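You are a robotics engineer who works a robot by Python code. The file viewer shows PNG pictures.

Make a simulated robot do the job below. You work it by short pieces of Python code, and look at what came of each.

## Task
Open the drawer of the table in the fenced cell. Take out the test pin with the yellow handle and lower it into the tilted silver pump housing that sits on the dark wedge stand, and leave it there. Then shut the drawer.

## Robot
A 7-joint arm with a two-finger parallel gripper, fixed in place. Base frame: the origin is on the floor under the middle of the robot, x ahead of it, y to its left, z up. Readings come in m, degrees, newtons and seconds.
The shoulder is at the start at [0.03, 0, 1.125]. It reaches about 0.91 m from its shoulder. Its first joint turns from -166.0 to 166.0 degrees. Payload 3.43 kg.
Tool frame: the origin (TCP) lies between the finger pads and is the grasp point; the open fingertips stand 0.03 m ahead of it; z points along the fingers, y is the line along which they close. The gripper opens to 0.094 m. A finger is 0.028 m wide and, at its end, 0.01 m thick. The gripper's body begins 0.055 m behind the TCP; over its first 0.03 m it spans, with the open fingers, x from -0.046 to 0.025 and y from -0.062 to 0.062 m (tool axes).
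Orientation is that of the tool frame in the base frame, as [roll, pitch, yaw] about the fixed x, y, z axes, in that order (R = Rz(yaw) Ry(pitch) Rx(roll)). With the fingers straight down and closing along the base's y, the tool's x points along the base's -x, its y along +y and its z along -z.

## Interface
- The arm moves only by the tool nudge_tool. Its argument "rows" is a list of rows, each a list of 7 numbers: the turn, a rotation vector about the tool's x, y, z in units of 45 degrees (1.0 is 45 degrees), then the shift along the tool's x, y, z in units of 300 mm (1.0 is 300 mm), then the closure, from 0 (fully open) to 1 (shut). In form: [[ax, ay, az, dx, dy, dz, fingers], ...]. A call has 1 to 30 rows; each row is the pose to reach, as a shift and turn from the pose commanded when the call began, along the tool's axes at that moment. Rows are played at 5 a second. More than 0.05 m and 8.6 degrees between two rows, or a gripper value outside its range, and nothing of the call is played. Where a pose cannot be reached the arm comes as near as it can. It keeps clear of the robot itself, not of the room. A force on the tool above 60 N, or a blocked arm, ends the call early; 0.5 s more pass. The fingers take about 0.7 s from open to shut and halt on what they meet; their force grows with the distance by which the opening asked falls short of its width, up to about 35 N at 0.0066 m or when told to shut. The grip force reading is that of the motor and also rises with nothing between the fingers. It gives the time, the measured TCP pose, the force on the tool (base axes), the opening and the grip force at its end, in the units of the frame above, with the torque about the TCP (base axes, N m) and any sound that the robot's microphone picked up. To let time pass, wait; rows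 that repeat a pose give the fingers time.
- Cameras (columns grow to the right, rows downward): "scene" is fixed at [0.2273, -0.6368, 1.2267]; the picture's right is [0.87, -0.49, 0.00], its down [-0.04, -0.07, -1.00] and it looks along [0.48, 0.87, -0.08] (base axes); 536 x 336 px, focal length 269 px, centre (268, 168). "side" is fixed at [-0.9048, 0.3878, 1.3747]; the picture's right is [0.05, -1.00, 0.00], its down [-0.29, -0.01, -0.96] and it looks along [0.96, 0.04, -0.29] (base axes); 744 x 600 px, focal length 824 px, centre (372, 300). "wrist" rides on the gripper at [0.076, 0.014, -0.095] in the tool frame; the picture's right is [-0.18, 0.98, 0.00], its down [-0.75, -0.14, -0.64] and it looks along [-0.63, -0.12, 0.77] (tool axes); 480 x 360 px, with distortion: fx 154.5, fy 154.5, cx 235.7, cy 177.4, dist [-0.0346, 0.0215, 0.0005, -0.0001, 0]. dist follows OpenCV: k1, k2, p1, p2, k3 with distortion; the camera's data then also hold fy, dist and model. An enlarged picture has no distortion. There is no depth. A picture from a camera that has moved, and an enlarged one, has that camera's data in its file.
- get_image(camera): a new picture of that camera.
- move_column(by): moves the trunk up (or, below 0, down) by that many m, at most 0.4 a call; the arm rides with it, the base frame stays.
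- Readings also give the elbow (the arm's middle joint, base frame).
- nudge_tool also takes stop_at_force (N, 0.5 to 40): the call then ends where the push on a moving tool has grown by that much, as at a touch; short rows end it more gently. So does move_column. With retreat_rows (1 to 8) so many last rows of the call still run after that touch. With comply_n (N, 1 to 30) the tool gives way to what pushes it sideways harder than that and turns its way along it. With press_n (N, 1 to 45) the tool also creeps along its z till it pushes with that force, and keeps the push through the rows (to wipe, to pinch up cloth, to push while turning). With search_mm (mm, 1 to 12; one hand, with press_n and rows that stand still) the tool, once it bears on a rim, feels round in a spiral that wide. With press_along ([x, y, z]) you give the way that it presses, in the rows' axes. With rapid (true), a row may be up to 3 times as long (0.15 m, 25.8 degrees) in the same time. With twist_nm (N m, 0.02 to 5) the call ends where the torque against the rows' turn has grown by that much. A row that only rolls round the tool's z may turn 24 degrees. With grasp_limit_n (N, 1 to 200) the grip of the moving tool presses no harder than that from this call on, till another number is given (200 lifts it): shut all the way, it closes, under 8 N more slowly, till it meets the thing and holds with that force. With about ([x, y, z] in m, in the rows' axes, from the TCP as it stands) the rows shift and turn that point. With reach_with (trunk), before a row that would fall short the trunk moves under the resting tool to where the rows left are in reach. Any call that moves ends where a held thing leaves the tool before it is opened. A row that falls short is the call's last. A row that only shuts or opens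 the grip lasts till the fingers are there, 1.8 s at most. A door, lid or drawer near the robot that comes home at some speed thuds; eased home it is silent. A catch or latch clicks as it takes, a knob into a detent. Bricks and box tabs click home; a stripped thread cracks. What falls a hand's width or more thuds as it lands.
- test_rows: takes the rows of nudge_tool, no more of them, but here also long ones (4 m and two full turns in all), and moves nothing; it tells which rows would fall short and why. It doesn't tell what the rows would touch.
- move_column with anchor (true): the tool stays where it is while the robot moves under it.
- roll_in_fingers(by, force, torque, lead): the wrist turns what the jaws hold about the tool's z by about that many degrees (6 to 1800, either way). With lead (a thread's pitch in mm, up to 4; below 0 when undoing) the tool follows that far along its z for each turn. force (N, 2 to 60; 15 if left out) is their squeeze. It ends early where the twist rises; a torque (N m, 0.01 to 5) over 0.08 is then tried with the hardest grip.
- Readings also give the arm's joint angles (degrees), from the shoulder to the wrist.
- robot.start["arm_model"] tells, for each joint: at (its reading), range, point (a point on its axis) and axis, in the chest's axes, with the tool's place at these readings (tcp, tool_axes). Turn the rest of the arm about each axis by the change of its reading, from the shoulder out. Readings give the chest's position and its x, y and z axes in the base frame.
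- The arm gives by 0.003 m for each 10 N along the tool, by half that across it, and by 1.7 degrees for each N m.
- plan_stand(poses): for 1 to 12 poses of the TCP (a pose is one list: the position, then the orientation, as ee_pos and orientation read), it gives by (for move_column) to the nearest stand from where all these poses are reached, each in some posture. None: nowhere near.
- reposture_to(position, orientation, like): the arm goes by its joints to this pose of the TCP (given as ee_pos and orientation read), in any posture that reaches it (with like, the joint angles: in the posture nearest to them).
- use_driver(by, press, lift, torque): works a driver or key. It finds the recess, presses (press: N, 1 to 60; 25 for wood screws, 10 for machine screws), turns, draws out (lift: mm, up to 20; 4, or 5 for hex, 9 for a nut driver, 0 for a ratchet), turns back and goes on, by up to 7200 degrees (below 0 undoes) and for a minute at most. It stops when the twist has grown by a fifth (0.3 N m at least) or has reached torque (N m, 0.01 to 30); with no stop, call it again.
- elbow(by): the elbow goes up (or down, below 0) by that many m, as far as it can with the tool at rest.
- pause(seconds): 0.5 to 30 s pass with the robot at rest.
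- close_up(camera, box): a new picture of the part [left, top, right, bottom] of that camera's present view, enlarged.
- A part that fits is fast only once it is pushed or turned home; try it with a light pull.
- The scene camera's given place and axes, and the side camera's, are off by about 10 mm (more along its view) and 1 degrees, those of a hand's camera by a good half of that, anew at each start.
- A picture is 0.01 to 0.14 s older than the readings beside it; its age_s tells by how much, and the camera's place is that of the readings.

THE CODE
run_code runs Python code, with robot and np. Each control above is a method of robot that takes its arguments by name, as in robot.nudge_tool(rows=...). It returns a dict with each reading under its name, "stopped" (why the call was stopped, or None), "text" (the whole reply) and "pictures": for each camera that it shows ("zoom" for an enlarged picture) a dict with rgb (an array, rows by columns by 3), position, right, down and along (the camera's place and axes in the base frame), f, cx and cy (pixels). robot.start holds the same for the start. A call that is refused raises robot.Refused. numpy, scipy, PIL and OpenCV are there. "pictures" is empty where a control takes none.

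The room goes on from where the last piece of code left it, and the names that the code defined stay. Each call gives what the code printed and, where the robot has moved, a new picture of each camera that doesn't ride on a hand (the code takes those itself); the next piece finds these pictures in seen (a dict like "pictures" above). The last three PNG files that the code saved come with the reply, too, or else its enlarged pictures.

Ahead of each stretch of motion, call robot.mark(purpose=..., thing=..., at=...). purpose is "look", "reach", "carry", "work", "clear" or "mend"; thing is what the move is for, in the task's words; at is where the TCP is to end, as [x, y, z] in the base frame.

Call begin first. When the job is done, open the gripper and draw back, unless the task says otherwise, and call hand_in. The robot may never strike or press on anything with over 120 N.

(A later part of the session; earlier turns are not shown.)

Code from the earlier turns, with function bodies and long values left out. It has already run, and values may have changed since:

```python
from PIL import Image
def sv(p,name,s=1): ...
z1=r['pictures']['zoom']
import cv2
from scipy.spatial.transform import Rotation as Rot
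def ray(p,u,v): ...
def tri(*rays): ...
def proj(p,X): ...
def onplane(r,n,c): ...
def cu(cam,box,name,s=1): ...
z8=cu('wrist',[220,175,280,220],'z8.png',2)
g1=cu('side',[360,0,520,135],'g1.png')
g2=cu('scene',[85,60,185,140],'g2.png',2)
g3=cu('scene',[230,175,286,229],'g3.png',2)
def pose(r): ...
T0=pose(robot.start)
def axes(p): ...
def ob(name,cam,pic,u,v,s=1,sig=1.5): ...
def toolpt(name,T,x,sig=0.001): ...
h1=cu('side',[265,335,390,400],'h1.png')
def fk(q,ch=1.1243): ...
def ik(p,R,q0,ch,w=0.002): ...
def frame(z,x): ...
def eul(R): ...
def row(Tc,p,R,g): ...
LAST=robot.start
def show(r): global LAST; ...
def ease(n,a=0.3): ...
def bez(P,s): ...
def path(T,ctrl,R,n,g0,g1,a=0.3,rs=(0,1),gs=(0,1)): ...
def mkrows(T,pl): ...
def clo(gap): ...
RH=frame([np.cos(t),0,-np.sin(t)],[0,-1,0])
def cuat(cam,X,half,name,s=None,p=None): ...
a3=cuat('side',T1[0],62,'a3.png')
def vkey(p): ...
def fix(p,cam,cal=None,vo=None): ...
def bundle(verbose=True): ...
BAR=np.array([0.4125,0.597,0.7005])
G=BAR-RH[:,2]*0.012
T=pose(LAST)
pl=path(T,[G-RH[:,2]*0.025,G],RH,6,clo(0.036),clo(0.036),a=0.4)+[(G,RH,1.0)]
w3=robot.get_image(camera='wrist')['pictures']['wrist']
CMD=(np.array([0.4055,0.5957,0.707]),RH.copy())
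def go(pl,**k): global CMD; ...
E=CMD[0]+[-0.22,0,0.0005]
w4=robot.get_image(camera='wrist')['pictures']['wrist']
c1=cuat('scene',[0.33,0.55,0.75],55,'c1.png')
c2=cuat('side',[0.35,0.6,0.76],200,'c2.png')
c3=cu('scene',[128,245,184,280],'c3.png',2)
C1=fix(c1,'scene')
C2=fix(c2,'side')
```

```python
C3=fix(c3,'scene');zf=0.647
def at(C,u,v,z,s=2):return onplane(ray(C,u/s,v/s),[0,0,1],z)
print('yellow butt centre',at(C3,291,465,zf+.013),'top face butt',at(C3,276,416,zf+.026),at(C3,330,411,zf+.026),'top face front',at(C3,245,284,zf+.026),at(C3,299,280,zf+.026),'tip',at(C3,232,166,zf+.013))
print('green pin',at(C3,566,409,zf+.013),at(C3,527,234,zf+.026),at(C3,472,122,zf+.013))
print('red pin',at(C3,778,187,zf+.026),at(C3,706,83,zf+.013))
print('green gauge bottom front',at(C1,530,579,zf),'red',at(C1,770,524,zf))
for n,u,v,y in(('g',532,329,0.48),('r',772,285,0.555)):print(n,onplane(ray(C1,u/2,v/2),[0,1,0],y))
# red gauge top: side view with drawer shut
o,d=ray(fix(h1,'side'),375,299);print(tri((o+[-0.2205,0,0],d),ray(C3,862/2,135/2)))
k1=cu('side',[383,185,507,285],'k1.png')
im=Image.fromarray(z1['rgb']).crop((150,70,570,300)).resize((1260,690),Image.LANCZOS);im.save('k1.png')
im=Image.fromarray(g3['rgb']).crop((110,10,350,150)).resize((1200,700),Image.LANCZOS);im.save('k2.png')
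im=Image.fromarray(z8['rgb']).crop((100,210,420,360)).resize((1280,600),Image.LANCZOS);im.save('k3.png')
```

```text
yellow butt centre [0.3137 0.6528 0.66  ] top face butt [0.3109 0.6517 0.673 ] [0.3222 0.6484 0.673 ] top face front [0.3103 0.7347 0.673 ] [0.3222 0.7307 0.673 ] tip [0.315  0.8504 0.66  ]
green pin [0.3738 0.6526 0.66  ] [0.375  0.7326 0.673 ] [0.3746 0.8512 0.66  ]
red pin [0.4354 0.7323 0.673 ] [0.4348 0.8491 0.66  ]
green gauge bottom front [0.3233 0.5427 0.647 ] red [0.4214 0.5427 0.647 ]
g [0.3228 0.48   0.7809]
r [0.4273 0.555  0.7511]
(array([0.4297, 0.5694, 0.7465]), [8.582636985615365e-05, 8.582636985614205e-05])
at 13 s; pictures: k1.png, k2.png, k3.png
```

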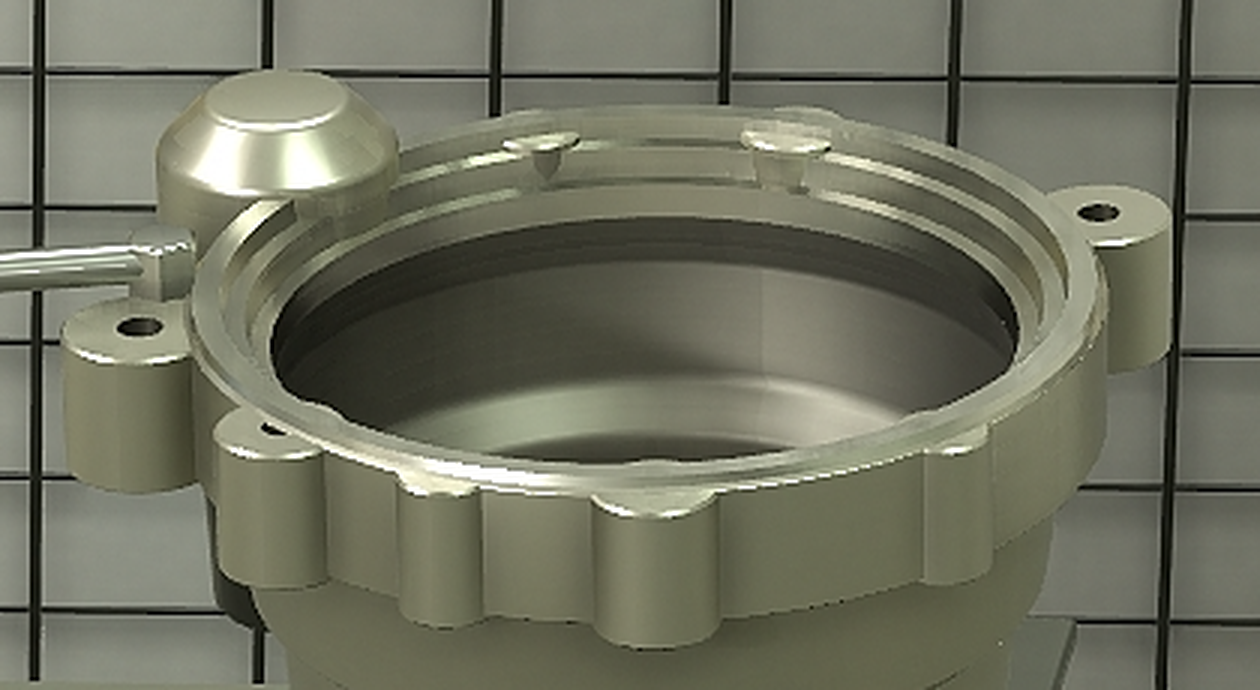

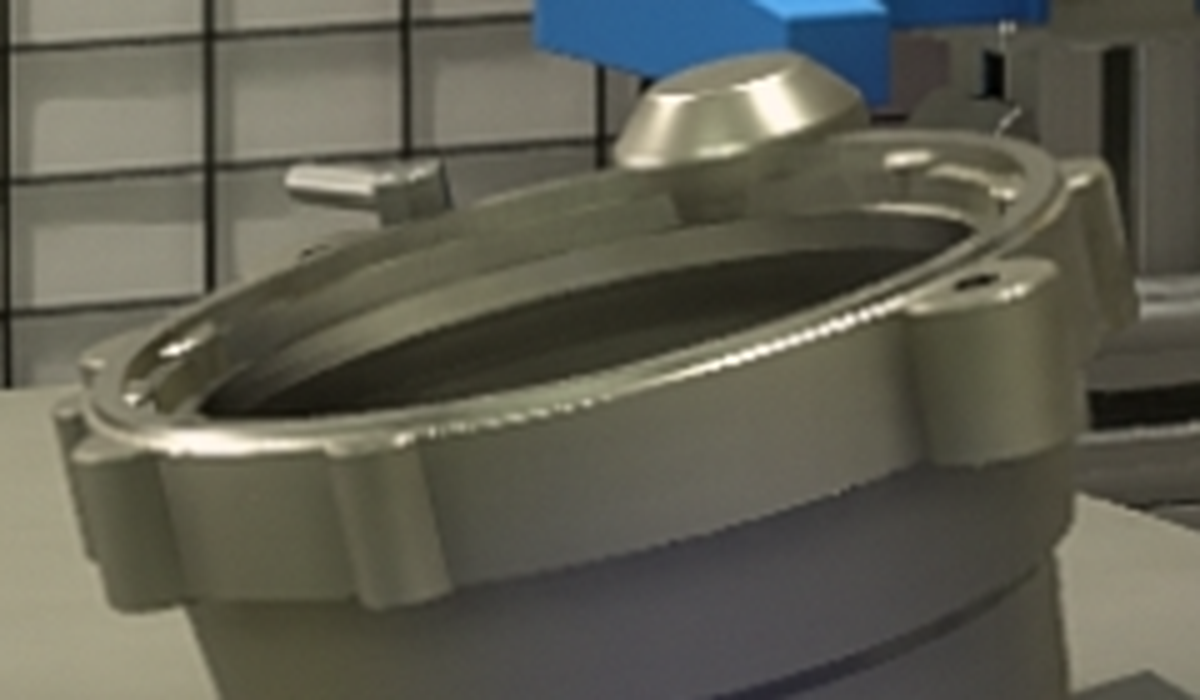

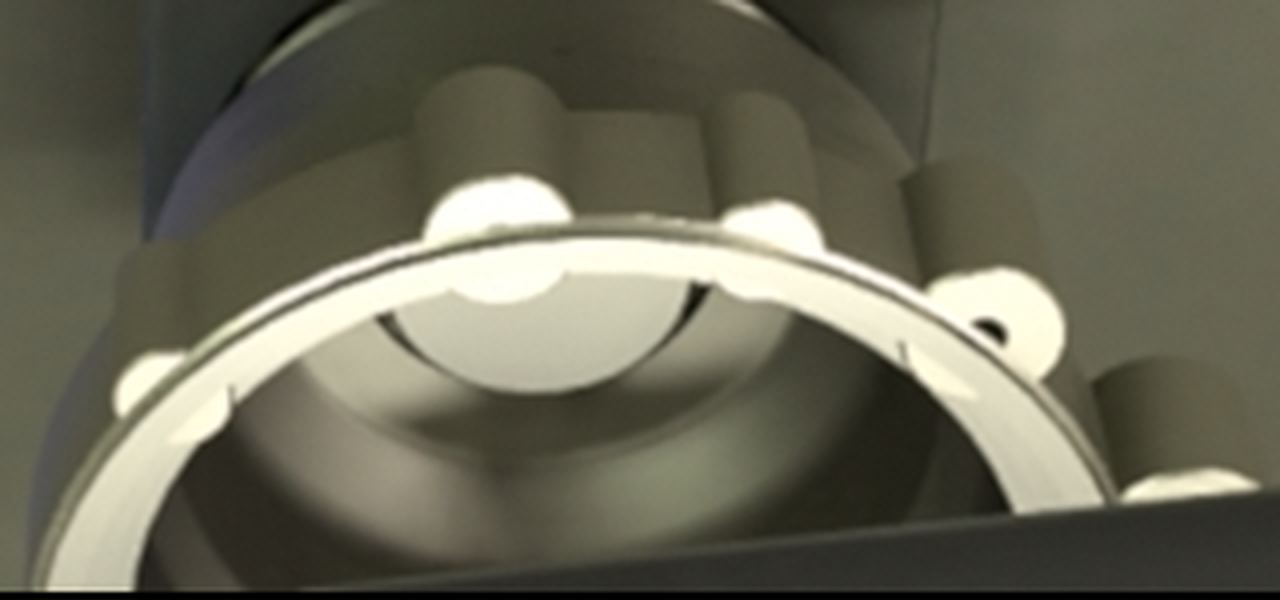

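```python
T4=pose(LAST)
d1=cuat('scene',T4[0]-0.08*T4[1][:,2],45,'d1.png');d2=cuat('side',T4[0]-0.09*T4[1][:,2],85,'d2.png')
d3=a3;
def tl(T,X):return T[1].T@(X-T[0])
G2=fix(g2,'scene');G1=fix(g1,'side')
for n,u,v,y in [('box',616,360,-0.02),('box',616,360,0.0),('boxtop',613,265,-0.02),('brk',742,215,-0.02),('brkb',715,235,-0.02),('brkt',735,160,-0.02),('head',683,260,0.03),('headb',660,297,0.04),('headb',620,305,0.05),('cam',168,190,0.02),('camb',228,240,0.02),('camt',215,152,0.02),('body',415,372,-0.048),('body',562,362,-0.048),('ring',373,170,0),('w',357,90,0)]:
    print(n,tl(T0,onplane(ray(G2,u/2,v/2),[0,1,0],T0[0][1]+y)))
for n,u,v,x in [('lens',137,35,0.0),('lens',148,104,0.0),('head',160,140,-0.04),('head',190,170,-0.04),('cam',253,62,0.09),('cam',360,90,0.09),('cam',262,128,0.09),('cam',337,135,0.09),('body',199,130,0.02),('body',517,130,0.02),('body',200,282,0.02),('ring',474,30,0),('f',153,460,0.014),('f',163,540,0.014),('f',207,470,0.014),('f',148,320,0.014)]:
    print(n,tl(T0,onplane(ray(G1,u,v),[1,0,0],T0[0][0]-x)))
```

```text
box [-0.0456 -0.02   -0.0574]
box [-0.0474 -0.     -0.0601]
boxtop [-0.0458 -0.02   -0.0938]
brk [-0.0936 -0.02   -0.1181]
brkb [-0.0833 -0.02   -0.1092]
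brkt [-0.0916 -0.02   -0.1393]
head [-0.0769  0.03   -0.1072]
headb [-0.0686  0.04   -0.0929]
headb [-0.0541  0.05   -0.0898]
cam [ 0.1017  0.02   -0.1136]
camb [ 0.0835  0.02   -0.0972]
camt [ 0.0862  0.02   -0.1293]
body [ 0.0244 -0.048  -0.044 ]
body [-0.0245 -0.048  -0.0514]
ring [ 0.0346 -0.     -0.1247]
w [ 0.0387 -0.     -0.1537]
lens [ 0.0002  0.0668 -0.1259]
lens [ 0.0002  0.0634 -0.106 ]
head [-0.0398  0.061  -0.0962]
head [-0.0398  0.0515 -0.0871]
cam [ 0.0902  0.0305 -0.115 ]
cam [ 0.0902  0.0004 -0.1075]
cam [ 0.0902  0.0278 -0.0974]
cam [ 0.0902  0.0066 -0.0955]
body [ 0.0202  0.0472 -0.0981]
body [ 0.0202 -0.0479 -0.0979]
body [ 0.0201  0.0465 -0.0542]
ring [ 0.0002 -0.0351 -0.127 ]
f [ 0.014   0.0608 -0.0009]
f [0.014  0.0575 0.0234]
f [0.014 0.044 0.002]
f [ 0.0141  0.0625 -0.0428]
at 13 s; pictures: d1.png, d2.png
```

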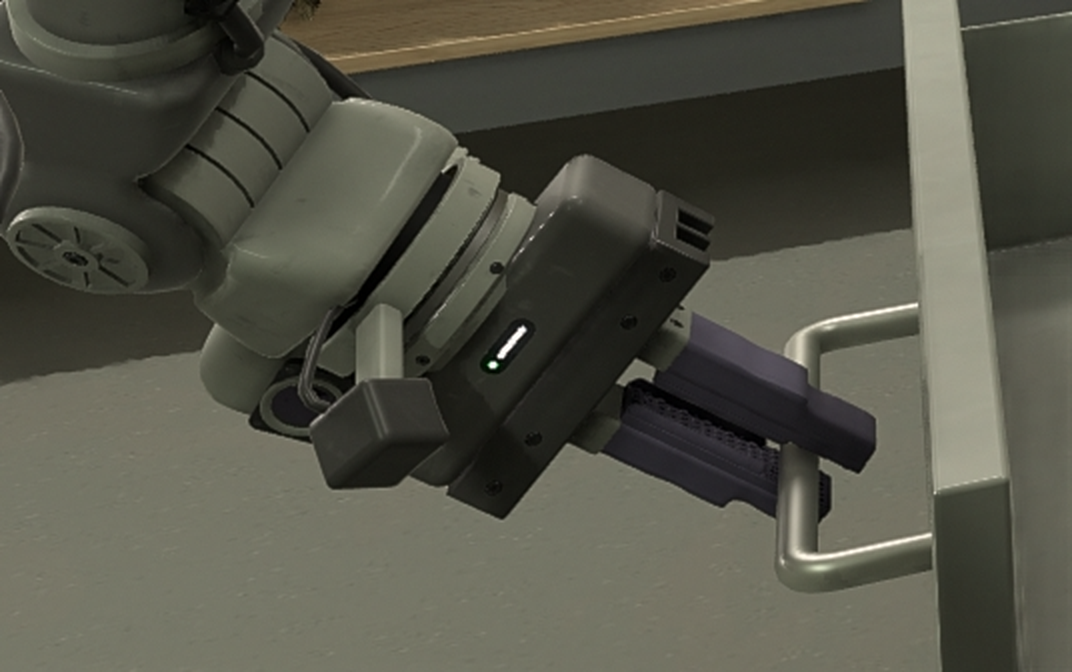

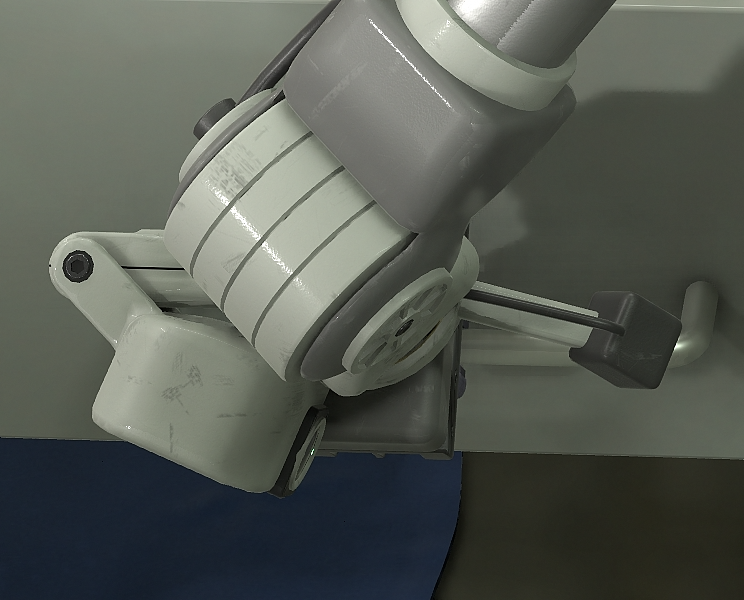

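```python
def graspA(x,y0,al,d=0.023,z=0.6595):
    a=np.radians(al);R=frame([0,np.sin(a),-np.cos(a)],[0,1,0]);return np.array([x,y0,z])-d*R[:,2],R
for extra in (0,0.05,0.08,0.11,0.14):
    for al in (8,12,16):
        p,R=graspA(0.315-extra,0.70,al)
        q,e=ik(p,R,np.array([-75,80,0,50,0,45,160.]),1.005)
        print(extra,al,robot.plan_stand(poses=[[*p,*eul(R)],[*(p+[0,0,0.16]),*eul(R)]])['text'],q.round(0),round(e,1),np.linalg.norm(p-0.205*R[:,2]-[0.03,0,1.005]).round(3))
```

```text
0 8 by: None [-67.  94.   0.  12.   3.  61. 156.] 21.1 0.736
0 12 by: None [-66.  94.   2.  12.   3.  60. 155.] 12.0 0.723
0 16 by: None [-65.  94.   4.  12.   4.  58. 153.] 3.2 0.709
0.05 8 by: None [-70.  94.   1.  12.   2.  64. 160.] 9.1 0.718
0.05 12 by: None [-70.  92.   2.  17.   2.  60. 159.] 0.1 0.704
0.05 16 by: None [-69.  84.   4.  35.   3.  46. 157.] 0.0 0.691
0.08 8 by: None [-73.  94.   1.  12.   2.  65. 162.] 2.9 0.709
0.08 12 by: None [-72.  85.   2.  31.   2.  52. 161.] 0.0 0.695
0.08 16 by: None [-71.  81.   3.  42.   3.  42. 159.] 0.0 0.681
0.11 8 by: None [-75.  88.   1.  24.   2.  60. 164.] 0.0 0.701
0.11 12 by: None [-74.  82.   1.  38.   2.  48. 163.] 0.0 0.687
0.11 16 by: None [-74.  78.   3.  47.   3.  39. 162.] 0.0 0.673
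0.14 8 by: None [-78.  85.   0.  32.   2.  55. 167.] 0.0 0.694
0.14 12 by: None [-77.  80.   1.  43.   2.  46. 166.] 0.0 0.68
0.14 16 by: 0.0 [-76.  77.   2.  51.   3.  37. 164.] 0.0 0.666
at 13 s; pictures: scene, side
```

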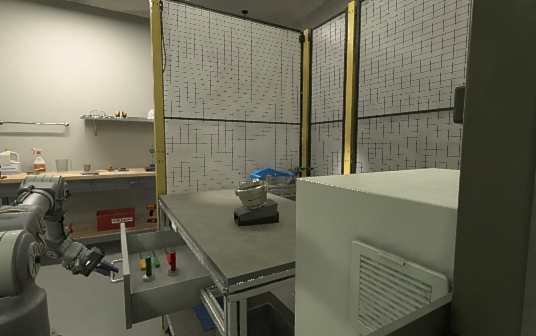

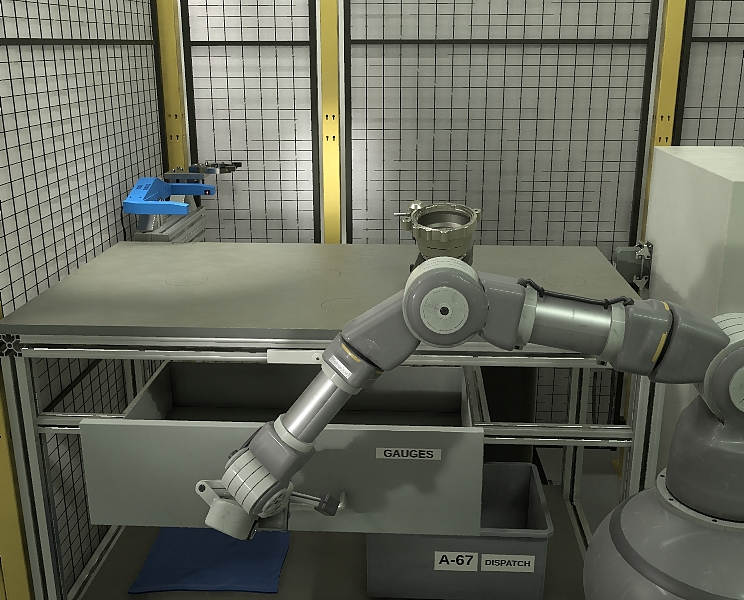

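```python
Rd=lambda h:frame([0,0,-1],[np.cos(np.radians(h)),np.sin(np.radians(h)),0])
for extra in (0.05,0.08,0.11,0.14):
    for al in (8,12,16,20):
        p,R=graspA(0.315-extra,0.70,al)
        pl=[(CMD[0]+[-0.04,0,0.15],RH,0.5),(np.array([0.15,0.6,0.9]),Rd(180),0.5),(p+[0,-0.04,0.18],R,0.5),(p,R,0.5)]
        tr=robot.test_rows(rows=[[float(x) for x in row(CMD,*q)] for q in pl])
        print(extra,al,np.linalg.norm(p-0.205*R[:,2]-[0.03,0,1.005]).round(3),tr['text'])
```

```text
0.05 8 0.718 would fall short: row 4 (row 4: joint 7 at its end (1 is at the shoulder); short by 0.181 m and 2.0 degrees; no clear posture reaches the last pose from here; it does with the tool turned by [30.0, 0.0, 0.0] degrees about the base axes; with reach_with the robot looks for a place from which the rows are in reach)
0.05 12 0.704 would fall short: row 4 (row 4: joint 7 at its end (1 is at the shoulder); short by 0.169 m and 0.0 degrees; another posture of the arm reaches the last pose; with reach_with the robot looks for a place from which the rows are in reach)
0.05 16 0.691 would fall short: row 4 (row 4: joint 7 at its end (1 is at the shoulder); short by 0.087 m and 0.0 degrees; another posture of the arm reaches the last pose; with reach_with the robot looks for a place from which the rows are in reach)
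0.05 20 0.678 would fall short: row 4 (row 4: joint 7 at its end (1 is at the shoulder); short by 0.037 m and 0.0 degrees; another posture of the arm reaches the last pose; with reach_with the robot looks for a place from which the rows are in reach)
0.08 8 0.709 would fall short: row 4 (row 4: joint 7 at its end (1 is at the shoulder); short by 0.126 m and 0.0 degrees; no clear posture reaches the last pose from here; it does with the tool turned by [30.0, 0.0, 0.0] degrees about the base axes; with reach_with the robot looks for a place from which the rows are in reach)
0.08 12 0.695 would fall short: row 4 (row 4: joint 7 at its end (1 is at the shoulder); short by 0.064 m and 0.0 degrees; another posture of the arm reaches the last pose; with reach_with the robot looks for a place from which the rows are in reach)
0.08 16 0.681 would fall short: row 4 (row 4: joint 7 at its end (1 is at the shoulder); short by 0.018 m and 0.0 degrees; another posture of the arm reaches the last pose; with reach_with the robot looks for a place from which the rows are in reach)
0.08 20 0.668 every row is in reach
0.11 8 0.701 would fall short: row 4 (row 4: joint 7 at its end (1 is at the shoulder); short by 0.055 m and 0.0 degrees; another posture of the arm reaches the last pose; with reach_with the robot looks for a place from which the rows are in reach)
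0.11 12 0.687 would fall short: row 4 (row 4: joint 7 at its end (1 is at the shoulder); short by 0.009 m and 0.0 degrees; another posture of the arm reaches the last pose; with reach_with the robot looks for a place from which the rows are in reach)
0.11 16 0.673 every row is in reach
0.11 20 0.659 every row is in reach
0.14 8 0.694 would fall short: row 4 (row 4: joint 7 at its end (1 is at the shoulder); short by 0.011 m and 0.0 degrees; another posture of the arm reaches the last pose; with reach_with the robot looks for a place from which the rows are in reach)
0.14 12 0.68 every row is in reach
0.14 16 0.666 every row is in reach
0.14 20 0.652 every row is in reach
at 13 s; pictures: scene, side
```

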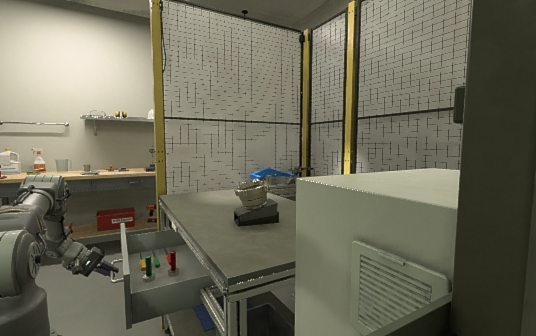

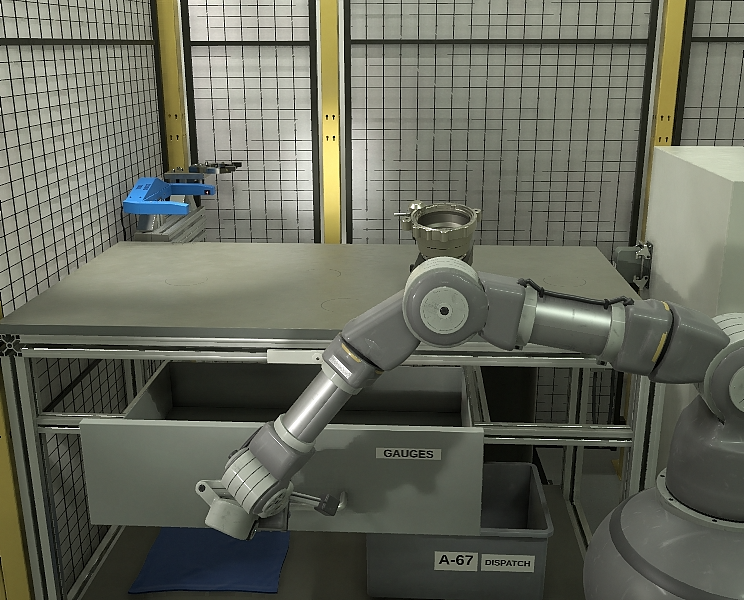

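```python
E=CMD[0]+[-0.12,0,0.0003]
robot.mark(purpose='work',thing='drawer',at=E.tolist())
r=go(path(CMD,[E],RH,24,1,1,a=0.1),comply_n=8,stop_at_force=12)
c4=cuat('scene',[0.24,0.6,0.72],50,'c4.png')
```

```text
rows 24 max step 0.0056 0.0
{'stopped': None, 'clock': 18.8, 'ee_pos': [0.0655, 0.5953, 0.7081], 'orientation': [-129.8, -0.1, -90.0], 'ft_force': [4.8, -1.4, 3.7], 'wrist_torque': [-0.31, -0.11, 0.07], 'finger_gap': 0.012, 'grip_force': 35.0, 'joint angles': [-97.2, 74.2, 8.0, 65.3, -62.1, 71.2, 48.5], 'elbow': [-0.0206, 0.3571, 1.0712], 'chest position': [0.0007, -0.0003, 1.0052]}
joints allow a turn about the tool's z of [130.0, -220.0]
meas-cmd [-0.  -0.4  0.3] [-0.1 -0.2  0. ]
at 19 s; pictures: scene, side, c4.png
```

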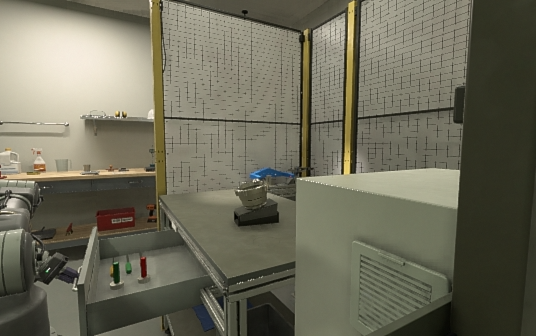

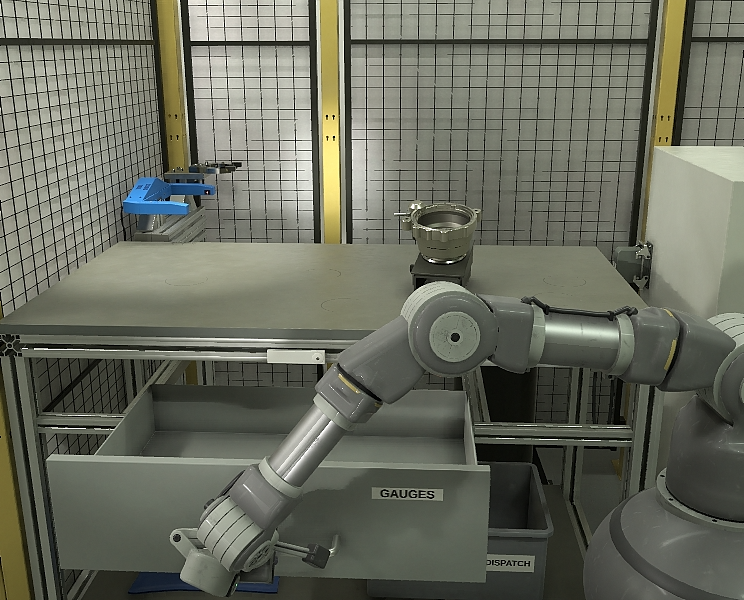

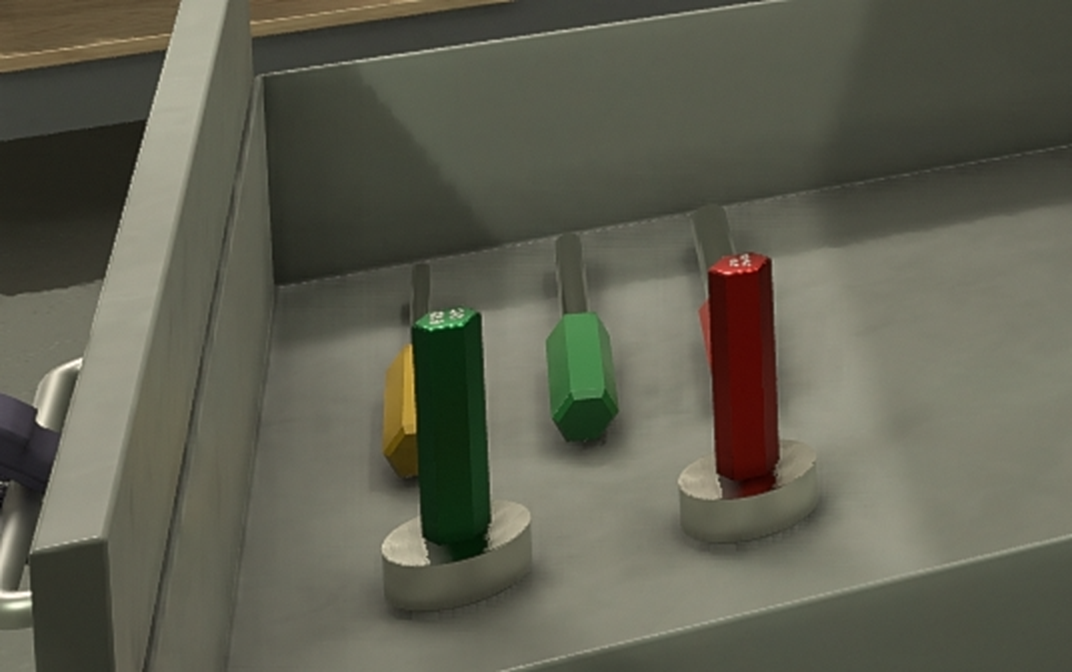

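```python
GH1=CMD[0].copy()
def boxpts(x,y,z,h=0.006):
    g=[np.linspace(a,b,max(2,int(abs(b-a)/h)+1)) for a,b in(x,y,z)]
    P=np.array(np.meshgrid(*g)).reshape(3,-1).T
    m=np.zeros(len(P),bool)
    for i,(a,b) in enumerate((x,y,z)):m|=np.isclose(P[:,i],a)|np.isclose(P[:,i],b)
    return P[m]
def hand(gap):
    g=gap/2
    return {'fing':np.vstack([boxpts((-.014,.014),(s*g,s*(g+.0105)),(0.002,.03)) for s in(1,-1)]+[boxpts((-.016,.016),(s*(g-.003),s*(g+.0155)),(-.06,.002)) for s in(1,-1)]),
     'body':boxpts((-.025,.025),(-.048,.048),(-.105,-.053)),'box':boxpts((-.047,-.025),(-.04,.04),(-.095,-.055)),
     'brk':boxpts((-.097,-.03),(-.022,.015),(-.142,-.11)),'head':boxpts((-.08,-.01),(.012,.07),(-.158,-.087)),
     'cam':boxpts((.066,.102),(0,.031),(-.13,-.095)),'wrist':boxpts((-.045,.045),(-.045,.045),(-.245,-.105))}
def dbox(P,lo,hi):
    lo=np.array(lo);hi=np.array(hi);d=np.maximum(lo-P,P-hi)
    return (np.linalg.norm(np.maximum(d,0),axis=1)+np.minimum(d.max(1),0)).min()
C4=fix(c4,'scene')
o,d=ray(C3,389/2,224/2);print('green top',tri((o+[-0.1198,0,0],d),ray(C4,448/2,319/2)),at(C4,448,319,0.7465))
print('red top',at(C4,741,263,0.7465),'tip',at(C4,421,270,0.6595),'inner corner',at(C4,275,286,0.647))
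OB={'front':([0.1145,0.285,0.633],[0.1315,0.913,0.8135]),'inner':([0.13,0.3,0.64],[0.136,0.9,0.748]),'table':([0.438,-0.05,0.83],[1.2,1.17,0.90]),
    'floor':([0.12,0.3,0.6],[0.55,0.9,0.647]),'gg':([0.195,0.556,0.647],[0.221,0.582,0.7465]),'rg':([0.297,0.556,0.647],[0.323,0.582,0.7465]),
    'gpin':([0.24,0.65,0.647],[0.269,0.852,0.673]),'wallL':([0.12,0.9,0.64],[0.55,0.906,0.748])}
def clear(pl,extra=None,skip=()):
    best={}
    for i,(p,R,g) in enumerate(pl):
        H=hand(max((1-g)*0.0942,0.012))
        if extra:H.update(extra)
        for k,P in H.items():
            W=p+P@R.T
            for n,(lo,hi) in OB.items():
                if n in skip:continue
                d=dbox(W,lo,hi)
                if d<best.get(n,(9,))[0]:best[n]=(round(float(d),4),k,i)
    print(best)
AL=14
pg,RG_=graspA(0.195,0.70,AL)
above=pg+[0,-0.015,0.115]
def sm(x):x=np.clip(x,0,1);return x*x*(3-2*x)
def planTo(T,ctrl,Rf,n,gf,a=0.2):
    C=[T[0]]+list(ctrl);return [(bez(C,s),Rf(s),gf(s)) for s in ease(n,a)]
def swing(z):
    z=z/np.linalg.norm(z);a=np.cross([0,0,-1],z);n=np.linalg.norm(a)
    return Rot.from_rotvec(a/n*np.arctan2(n,-z[2])).as_matrix() if n>1e-9 else np.eye(3)
def Rf(s):
    k=np.clip((s-0.1)/0.85,0,1);k=0.5*k+0.5*sm(k)
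    kz=sm((s-0.1)/0.7)
    return swing(RH[:,2]*(1-kz)+RG_[:,2]*kz)@Rd(270-180*k)
p0=CMD[0]
pl=planTo(CMD,[p0-RH[:,2]*0.13,[0.05,0.62,0.99],above+[0,-0.01,0.16],above],Rf,29,lambda s:clo(0.036+0.012*sm((s-0.2)/0.3)),a=0.12)
pl=[(p0,RH,clo(0.036))]+pl
rows=mkrows(CMD,pl);clear(pl[1:]);clear([(pg,RG_,clo(0.048))])
for p,R,g in pl[::3]:print(p,eul(R))
```

```text
green top (array([0.211 , 0.5811, 0.7413]), [0.0004400265446929772, 0.0004400265446931481]) [0.2113 0.5667 0.7465]
red top [0.3109 0.5681 0.7465] tip [0.1968 0.8525 0.6595] inner corner [0.1372 0.8983 0.647 ]
rows 30 max step 0.0212 11.78
{'front': (0.0087, 'fing', 0), 'inner': (0.0242, 'fing', 0), 'table': (0.173, 'head', 27), 'floor': (0.0526, 'fing', 0), 'gg': (0.0892, 'fing', 0), 'rg': (0.1126, 'fing', 28), 'gpin': (0.0919, 'fing', 28), 'wallL': (0.2011, 'fing', 28)}
{'front': (0.0155, 'body', 0), 'inner': (0.011, 'body', 0), 'table': (0.173, 'head', 0), 'floor': (0.0023, 'fing', 0), 'gg': (0.0138, 'head', 0), 'rg': (0.0348, 'head', 0), 'gpin': (0.0063, 'fing', 0), 'wallL': (0.1391, 'cam', 0)}
[0.0655 0.5957 0.7078] [-130.    0.  -90.]
[0.0483 0.5961 0.726 ] [-130.    0.  -90.]
[0.0273 0.5997 0.7769] [-131.4797    6.916   -95.5958]
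[0.0295 0.6072 0.8299] [-143.0781   22.232  -112.9669]
[0.0495 0.6178 0.8755] [-168.1737   29.2281 -144.9736]
[0.0812 0.6308 0.9062] [170.0308  17.4871 179.8191]
[0.1185 0.645  0.9166] [165.8471  -0.6618 150.7375]
[0.1546 0.659  0.9034] [171.9457 -11.3705 123.4899]
[0.1825 0.671  0.8653] [177.4456 -13.7696 100.616 ]
[0.1947 0.6786 0.808 ] [180. -14.  90.]
at 19 s; pictures: none, as the robot has not moved
```

```python
def timed(fn,n,a=0.15,vs=0.04,ws=7.5):
    u=np.linspace(0,1,300);S=[fn(x) for x in u]
    dl=[np.hypot(np.linalg.norm(b[0]-c[0])/vs,np.degrees(Rot.from_matrix(b[1].T@c[1]).magnitude())/ws) for b,c in zip(S,S[1:])]
    L=np.r_[0,np.cumsum(dl)]
    return [fn(np.interp(s*L[-1],L,u)) for s in ease(n,a)]
back=p0-RH[:,2]*0.045
pl1=[(p0,RH,clo(0.036))]+path(CMD,[back],RH,4,clo(0.036),clo(0.036),a=0.4)
def fn(s):
    k=np.clip(s/0.93,0,1);k=0.6*k+0.4*sm(k);kz=sm(s/0.9)
    return (bez([back,back+[-0.02,0.005,0.22],above+[0,-0.01,0.17],above],s),swing(RH[:,2]*(1-kz)+RG_[:,2]*kz)@Rd(270-180*k),clo(0.036 if s<0.3 else 0.044))
pl2=timed(fn,29,a=0.12)
mkrows((back,RH),pl2);clear(pl2)
tr=robot.test_rows(rows=[[float(x) for x in row(CMD,*q)] for q in pl1[-1:]+pl2[1::2]+[pl2[-1],(pg,RG_,0.5)]]);print(tr['text'])
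if 'every row' in tr['text']:
    robot.mark(purpose='clear',thing='drawer handle',at=back.tolist());go(pl1)
    robot.mark(purpose='reach',thing='test pin with the yellow handle',at=above.tolist());go(pl2)
    T5=pose(LAST);w5=robot.get_image(camera='wrist')['pictures']['wrist'];sv(w5,'w5.png',2)
    e1=cuat('wrist',[0.197,0.70,0.66],60,'e1.png',p=w5);e2=cuat('scene',[0.2,0.68,0.78],60,'e2.png')
```

```text
rows 29 max step 0.0255 8.2
{'front': (0.0251, 'fing', 26), 'inner': (0.0311, 'fing', 28), 'table': (0.173, 'head', 27), 'floor': (0.0975, 'fing', 0), 'gg': (0.0927, 'fing', 28), 'rg': (0.1137, 'fing', 28), 'gpin': (0.0922, 'fing', 28), 'wallL': (0.2011, 'fing', 28)}
would fall short: row 14 (row 14: the arm is stretched; short by 0.031 m and 287.0 degrees; another posture of the arm reaches the last pose; with reach_with the robot looks for a place from which the rows are in reach)
at 19 s; pictures: scene, side
```

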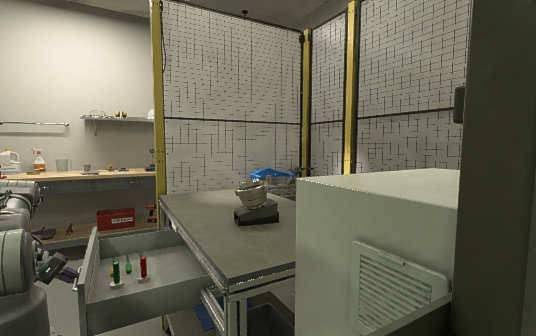

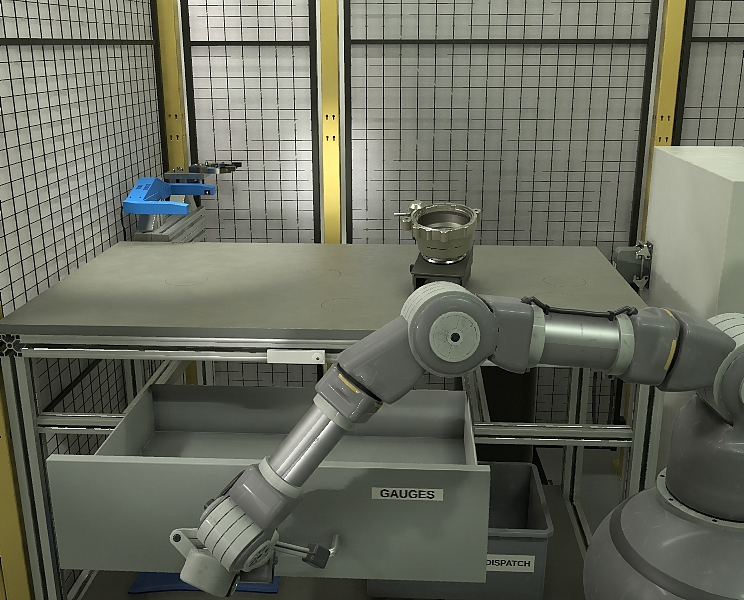

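```python
def unwrap(rows):
    prev=np.zeros(3)
    for r in rows:
        v=np.array(r[:3]);n=np.linalg.norm(v)
        if n>1e-6:
            alt=v*(n-8)/n
            if np.linalg.norm(alt-prev)<np.linalg.norm(v-prev):v=alt
        r[:3]=[float(x) for x in v];prev=v
    return rows
def mkrows(T,pl,quiet=False):
    ps=[T[0]]+[p[0] for p in pl];Rs=[T[1]]+[p[1] for p in pl]
    rows=unwrap([[float(x) for x in row(T,*p)] for p in pl])
    if not quiet:print('rows',len(pl),'max step',max(np.linalg.norm(a-b) for a,b in zip(ps,ps[1:])).round(4),max(np.degrees(Rot.from_matrix(a.T@b).magnitude()) for a,b in zip(Rs,Rs[1:])).round(2),(np.linalg.norm(np.diff(np.vstack([np.zeros(3),np.array(rows)[:,:3]]),axis=0),axis=1).max()*45).round(2))
    return rows
tr=robot.test_rows(rows=mkrows(CMD,pl1[-1:]+pl2[1::2]+[pl2[-1],(pg,RG_,0.5)]));print(tr['text'])
mkrows((back,RH),pl2)
if 'every row' in tr['text']:
    robot.mark(purpose='clear',thing='drawer handle',at=back.tolist());go(pl1)
    robot.mark(purpose='reach',thing='test pin with the yellow handle',at=above.tolist());go(timed(fn,30,a=0.1))
    T5=pose(LAST);w5=robot.get_image(camera='wrist')['pictures']['wrist'];sv(w5,'w5.png',2)
    e1=cuat('wrist',[0.197,0.70,0.66],60,'e1.png',p=w5);e2=cuat('scene',[0.2,0.68,0.78],60,'e2.png')
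```

```text
rows 17 max step 0.116 16.39 17.39
every row is in reach
rows 29 max step 0.0255 8.2 8.71
rows 5 max step 0.0175 0.0 0.0
{'stopped': None, 'clock': 21.6, 'ee_pos': [0.0305, 0.5977, 0.7356], 'orientation': [-129.8, -0.2, -90.0], 'ft_force': [0.3, 0.1, 0.7], 'wrist_torque': [0.01, -0.02, -0.01], 'finger_gap': 0.036, 'grip_force': 0.0, 'joint angles': [-100.0, 72.1, 9.3, 64.5, -60.1, 75.1, 47.7], 'elbow': [-0.0374, 0.3496, 1.0808], 'chest position': [0.0005, -0.0, 1.0052]}
joints allow a turn about the tool's z of [180.0, -220.0]
meas-cmd [-0.5  2.  -1.1] [-0.2 -0.2  0. ]
rows 30 max step 0.0248 7.75 8.23
{'stopped': None, 'clock': 28.1, 'ee_pos': [0.1923, 0.6787, 0.7974], 'orientation': [-179.8, -14.4, 89.9], 'ft_force': [0.7, 0.7, -0.7], 'wrist_torque': [0.01, 0.01, -0.03], 'finger_gap': 0.0438, 'grip_force': 0.0, 'joint angles': [-74.5, 63.1, 1.9, 58.0, 2.9, 45.0, 163.4], 'elbow': [0.1209, 0.3313, 1.1373], 'chest position': [0.0006, -0.0, 1.0054]}
joints allow a turn about the tool's z of [20.0, -360.0]
meas-cmd [-2.7 -0.7  0.6] [ 0.4   0.19 -0.05]
at 28 s; pictures: scene, side, w5.png, e1.png, e2.png
```

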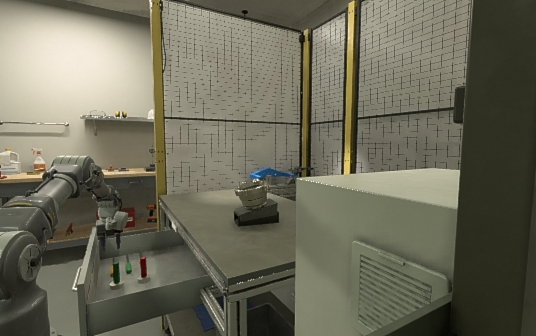

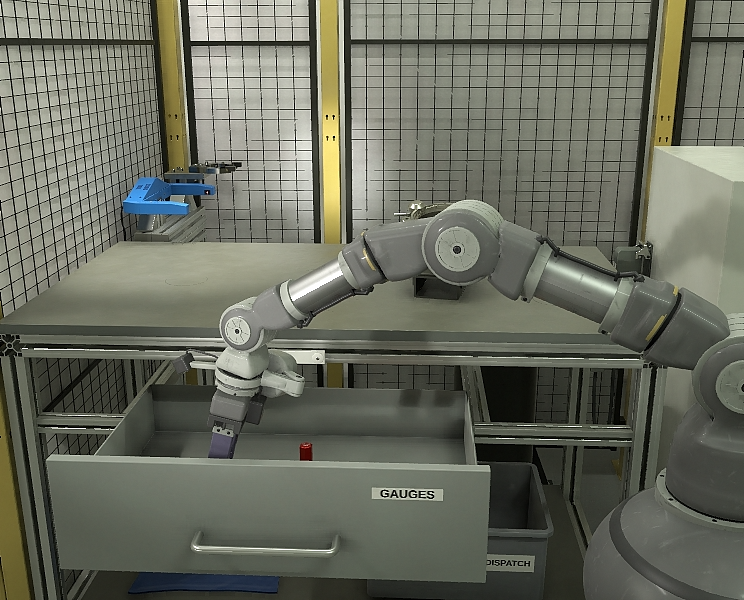

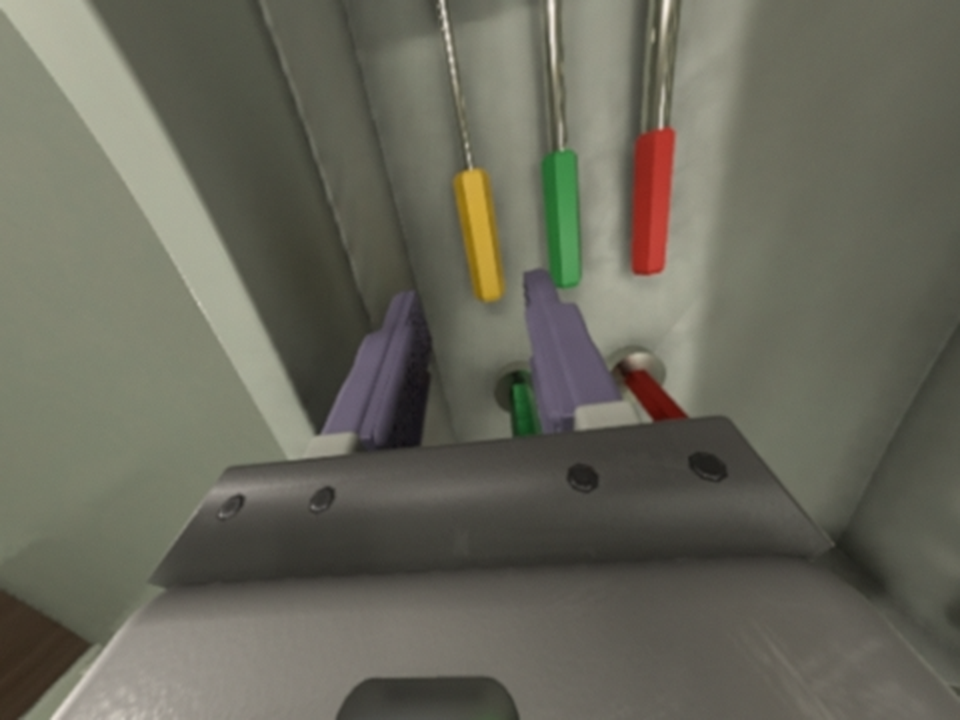

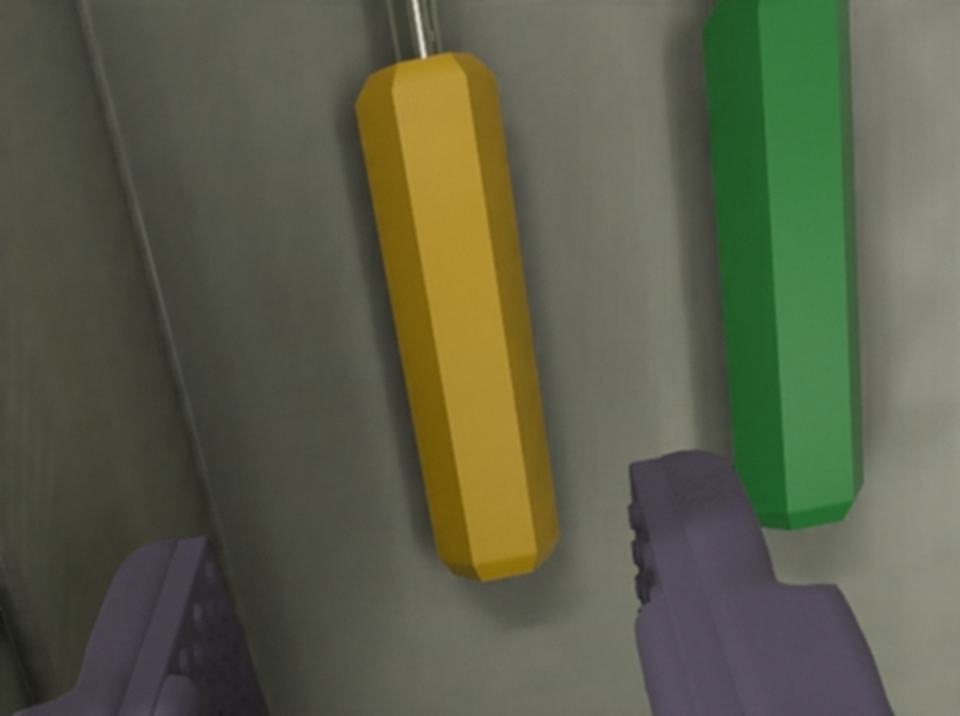

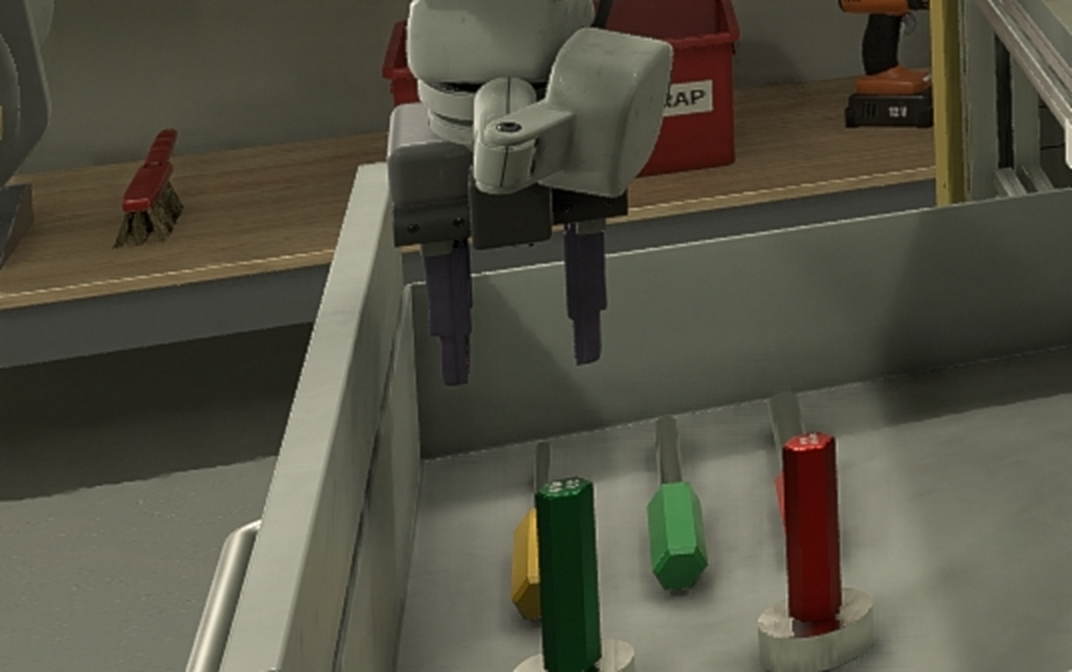

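```python
E1=fix(e1,'wrist');E2=fix(e2,'scene')
def sh(r,dx):return (r[0]+[dx,0,0],r[1])
for a,b in [((392,86),(245,284)),((466,76),(299,280)),((471,561),(276,416)),((537,553),(330,411)),((786,512),(543,363)),((853,502),(597,358)),((356,106),(214,335)),((438,558),(236,458))]:
    X,e=tri(ray(E1,a[0]/2,a[1]/2),sh(ray(C3,b[0]/2,b[1]/2),-0.1198));print(X,np.array(e))
for s in(1,-1):print(proj(E2,T5[0]+T5[1]@[-0.014,s*0.0219,0.03])*2,proj(E1,T5[0]+T5[1]@[0.014,s*0.0219,0.03])*2)
print(fk(np.array(LAST['joint angles']),1.0053)[0])
e3=cuat('side',T5[0]+[0,-0.04,0.06],90,'e3.png');E3=fix(e3,'side')
im=np.ascontiguousarray(e3['rgb']).copy()
for k,Pp in hand(0.0438).items():
    uv=proj(E3,T5[0]+Pp@T5[1].T);cv2.polylines(im,[cv2.convexHull(uv.round().astype(np.int32))],True,(255,255,0),1)
Image.fromarray(im).save('e3.png')
e4=cuat('wrist',[0.197,0.78,0.66],60,'e4.png',p=w5)
e5=cuat('wrist',[0.25,0.57,0.66],60,'e5.png',p=w5)
```

```text
[0.1906 0.7461 0.6685] [0.0006 0.0006]
[0.2028 0.7454 0.6672] [0.0006 0.0006]
[0.1908 0.6647 0.6676] [0.0011 0.0011]
[0.203  0.6639 0.6664] [0.0004 0.0004]
[0.2502 0.6643 0.6674] [0.0004 0.0004]
[0.2625 0.6639 0.6662] [0.0001 0.0001]
[0.183  0.7453 0.6573] [0.0007 0.0007]
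[0.1829 0.6643 0.6594] [0.0002 0.0002]
[571.1785 366.3002] [624.4003 462.4102]
[465.8184 383.3576] [214.3567 532.0758]
[0.1929 0.6798 0.7972]
at 28 s; pictures: e3.png, e4.png, e5.png
```

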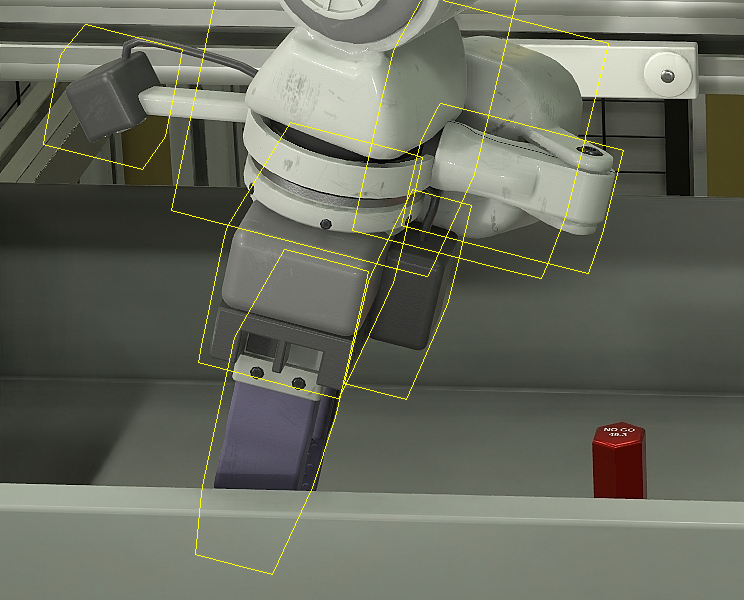

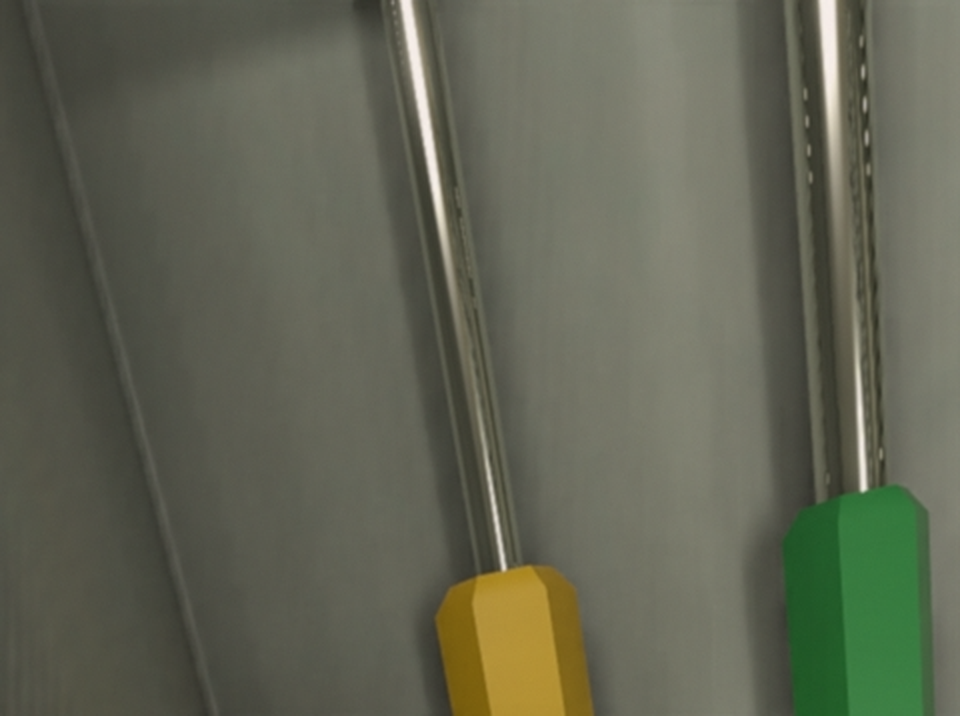

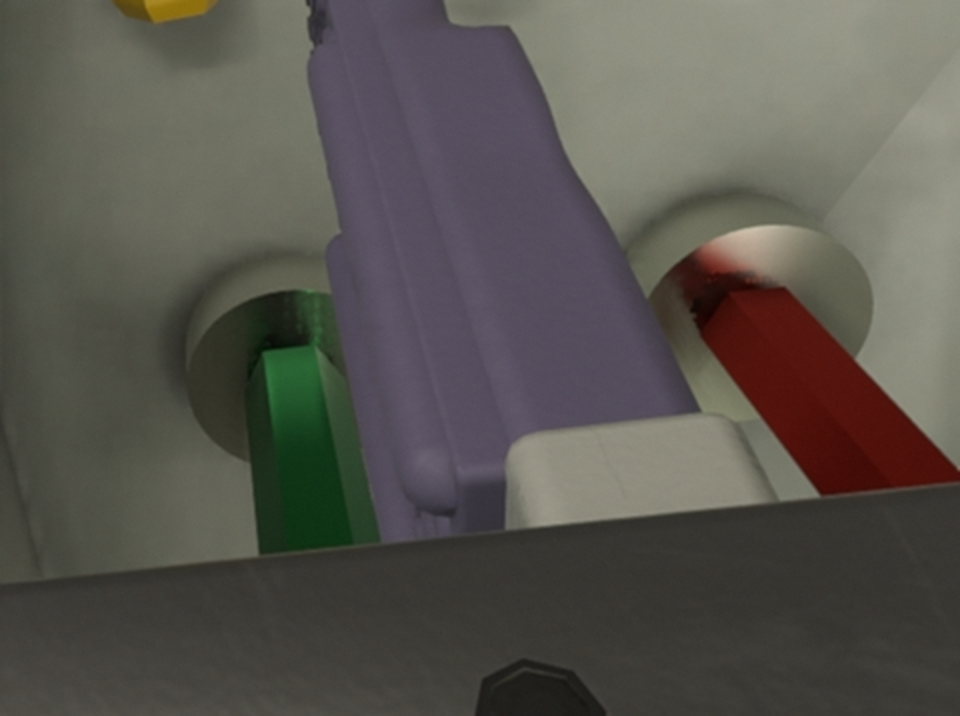

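```python
e6=cu('scene',[102,245,158,280],'e6.png',2)
e7=cuat('wrist',[0.29,0.70,0.66],60,'e7.png',p=w5)
e8=cuat('scene',T5[0],45,'e8.png')
print(tri(ray(E3,619,433),ray(E2,810/2,441/2)))
```

```text
(array([0.3107, 0.5688, 0.746 ]), [0.0001637218343389671, 0.00016372183433915904])
at 28 s; pictures: e6.png, e7.png, e8.png
```

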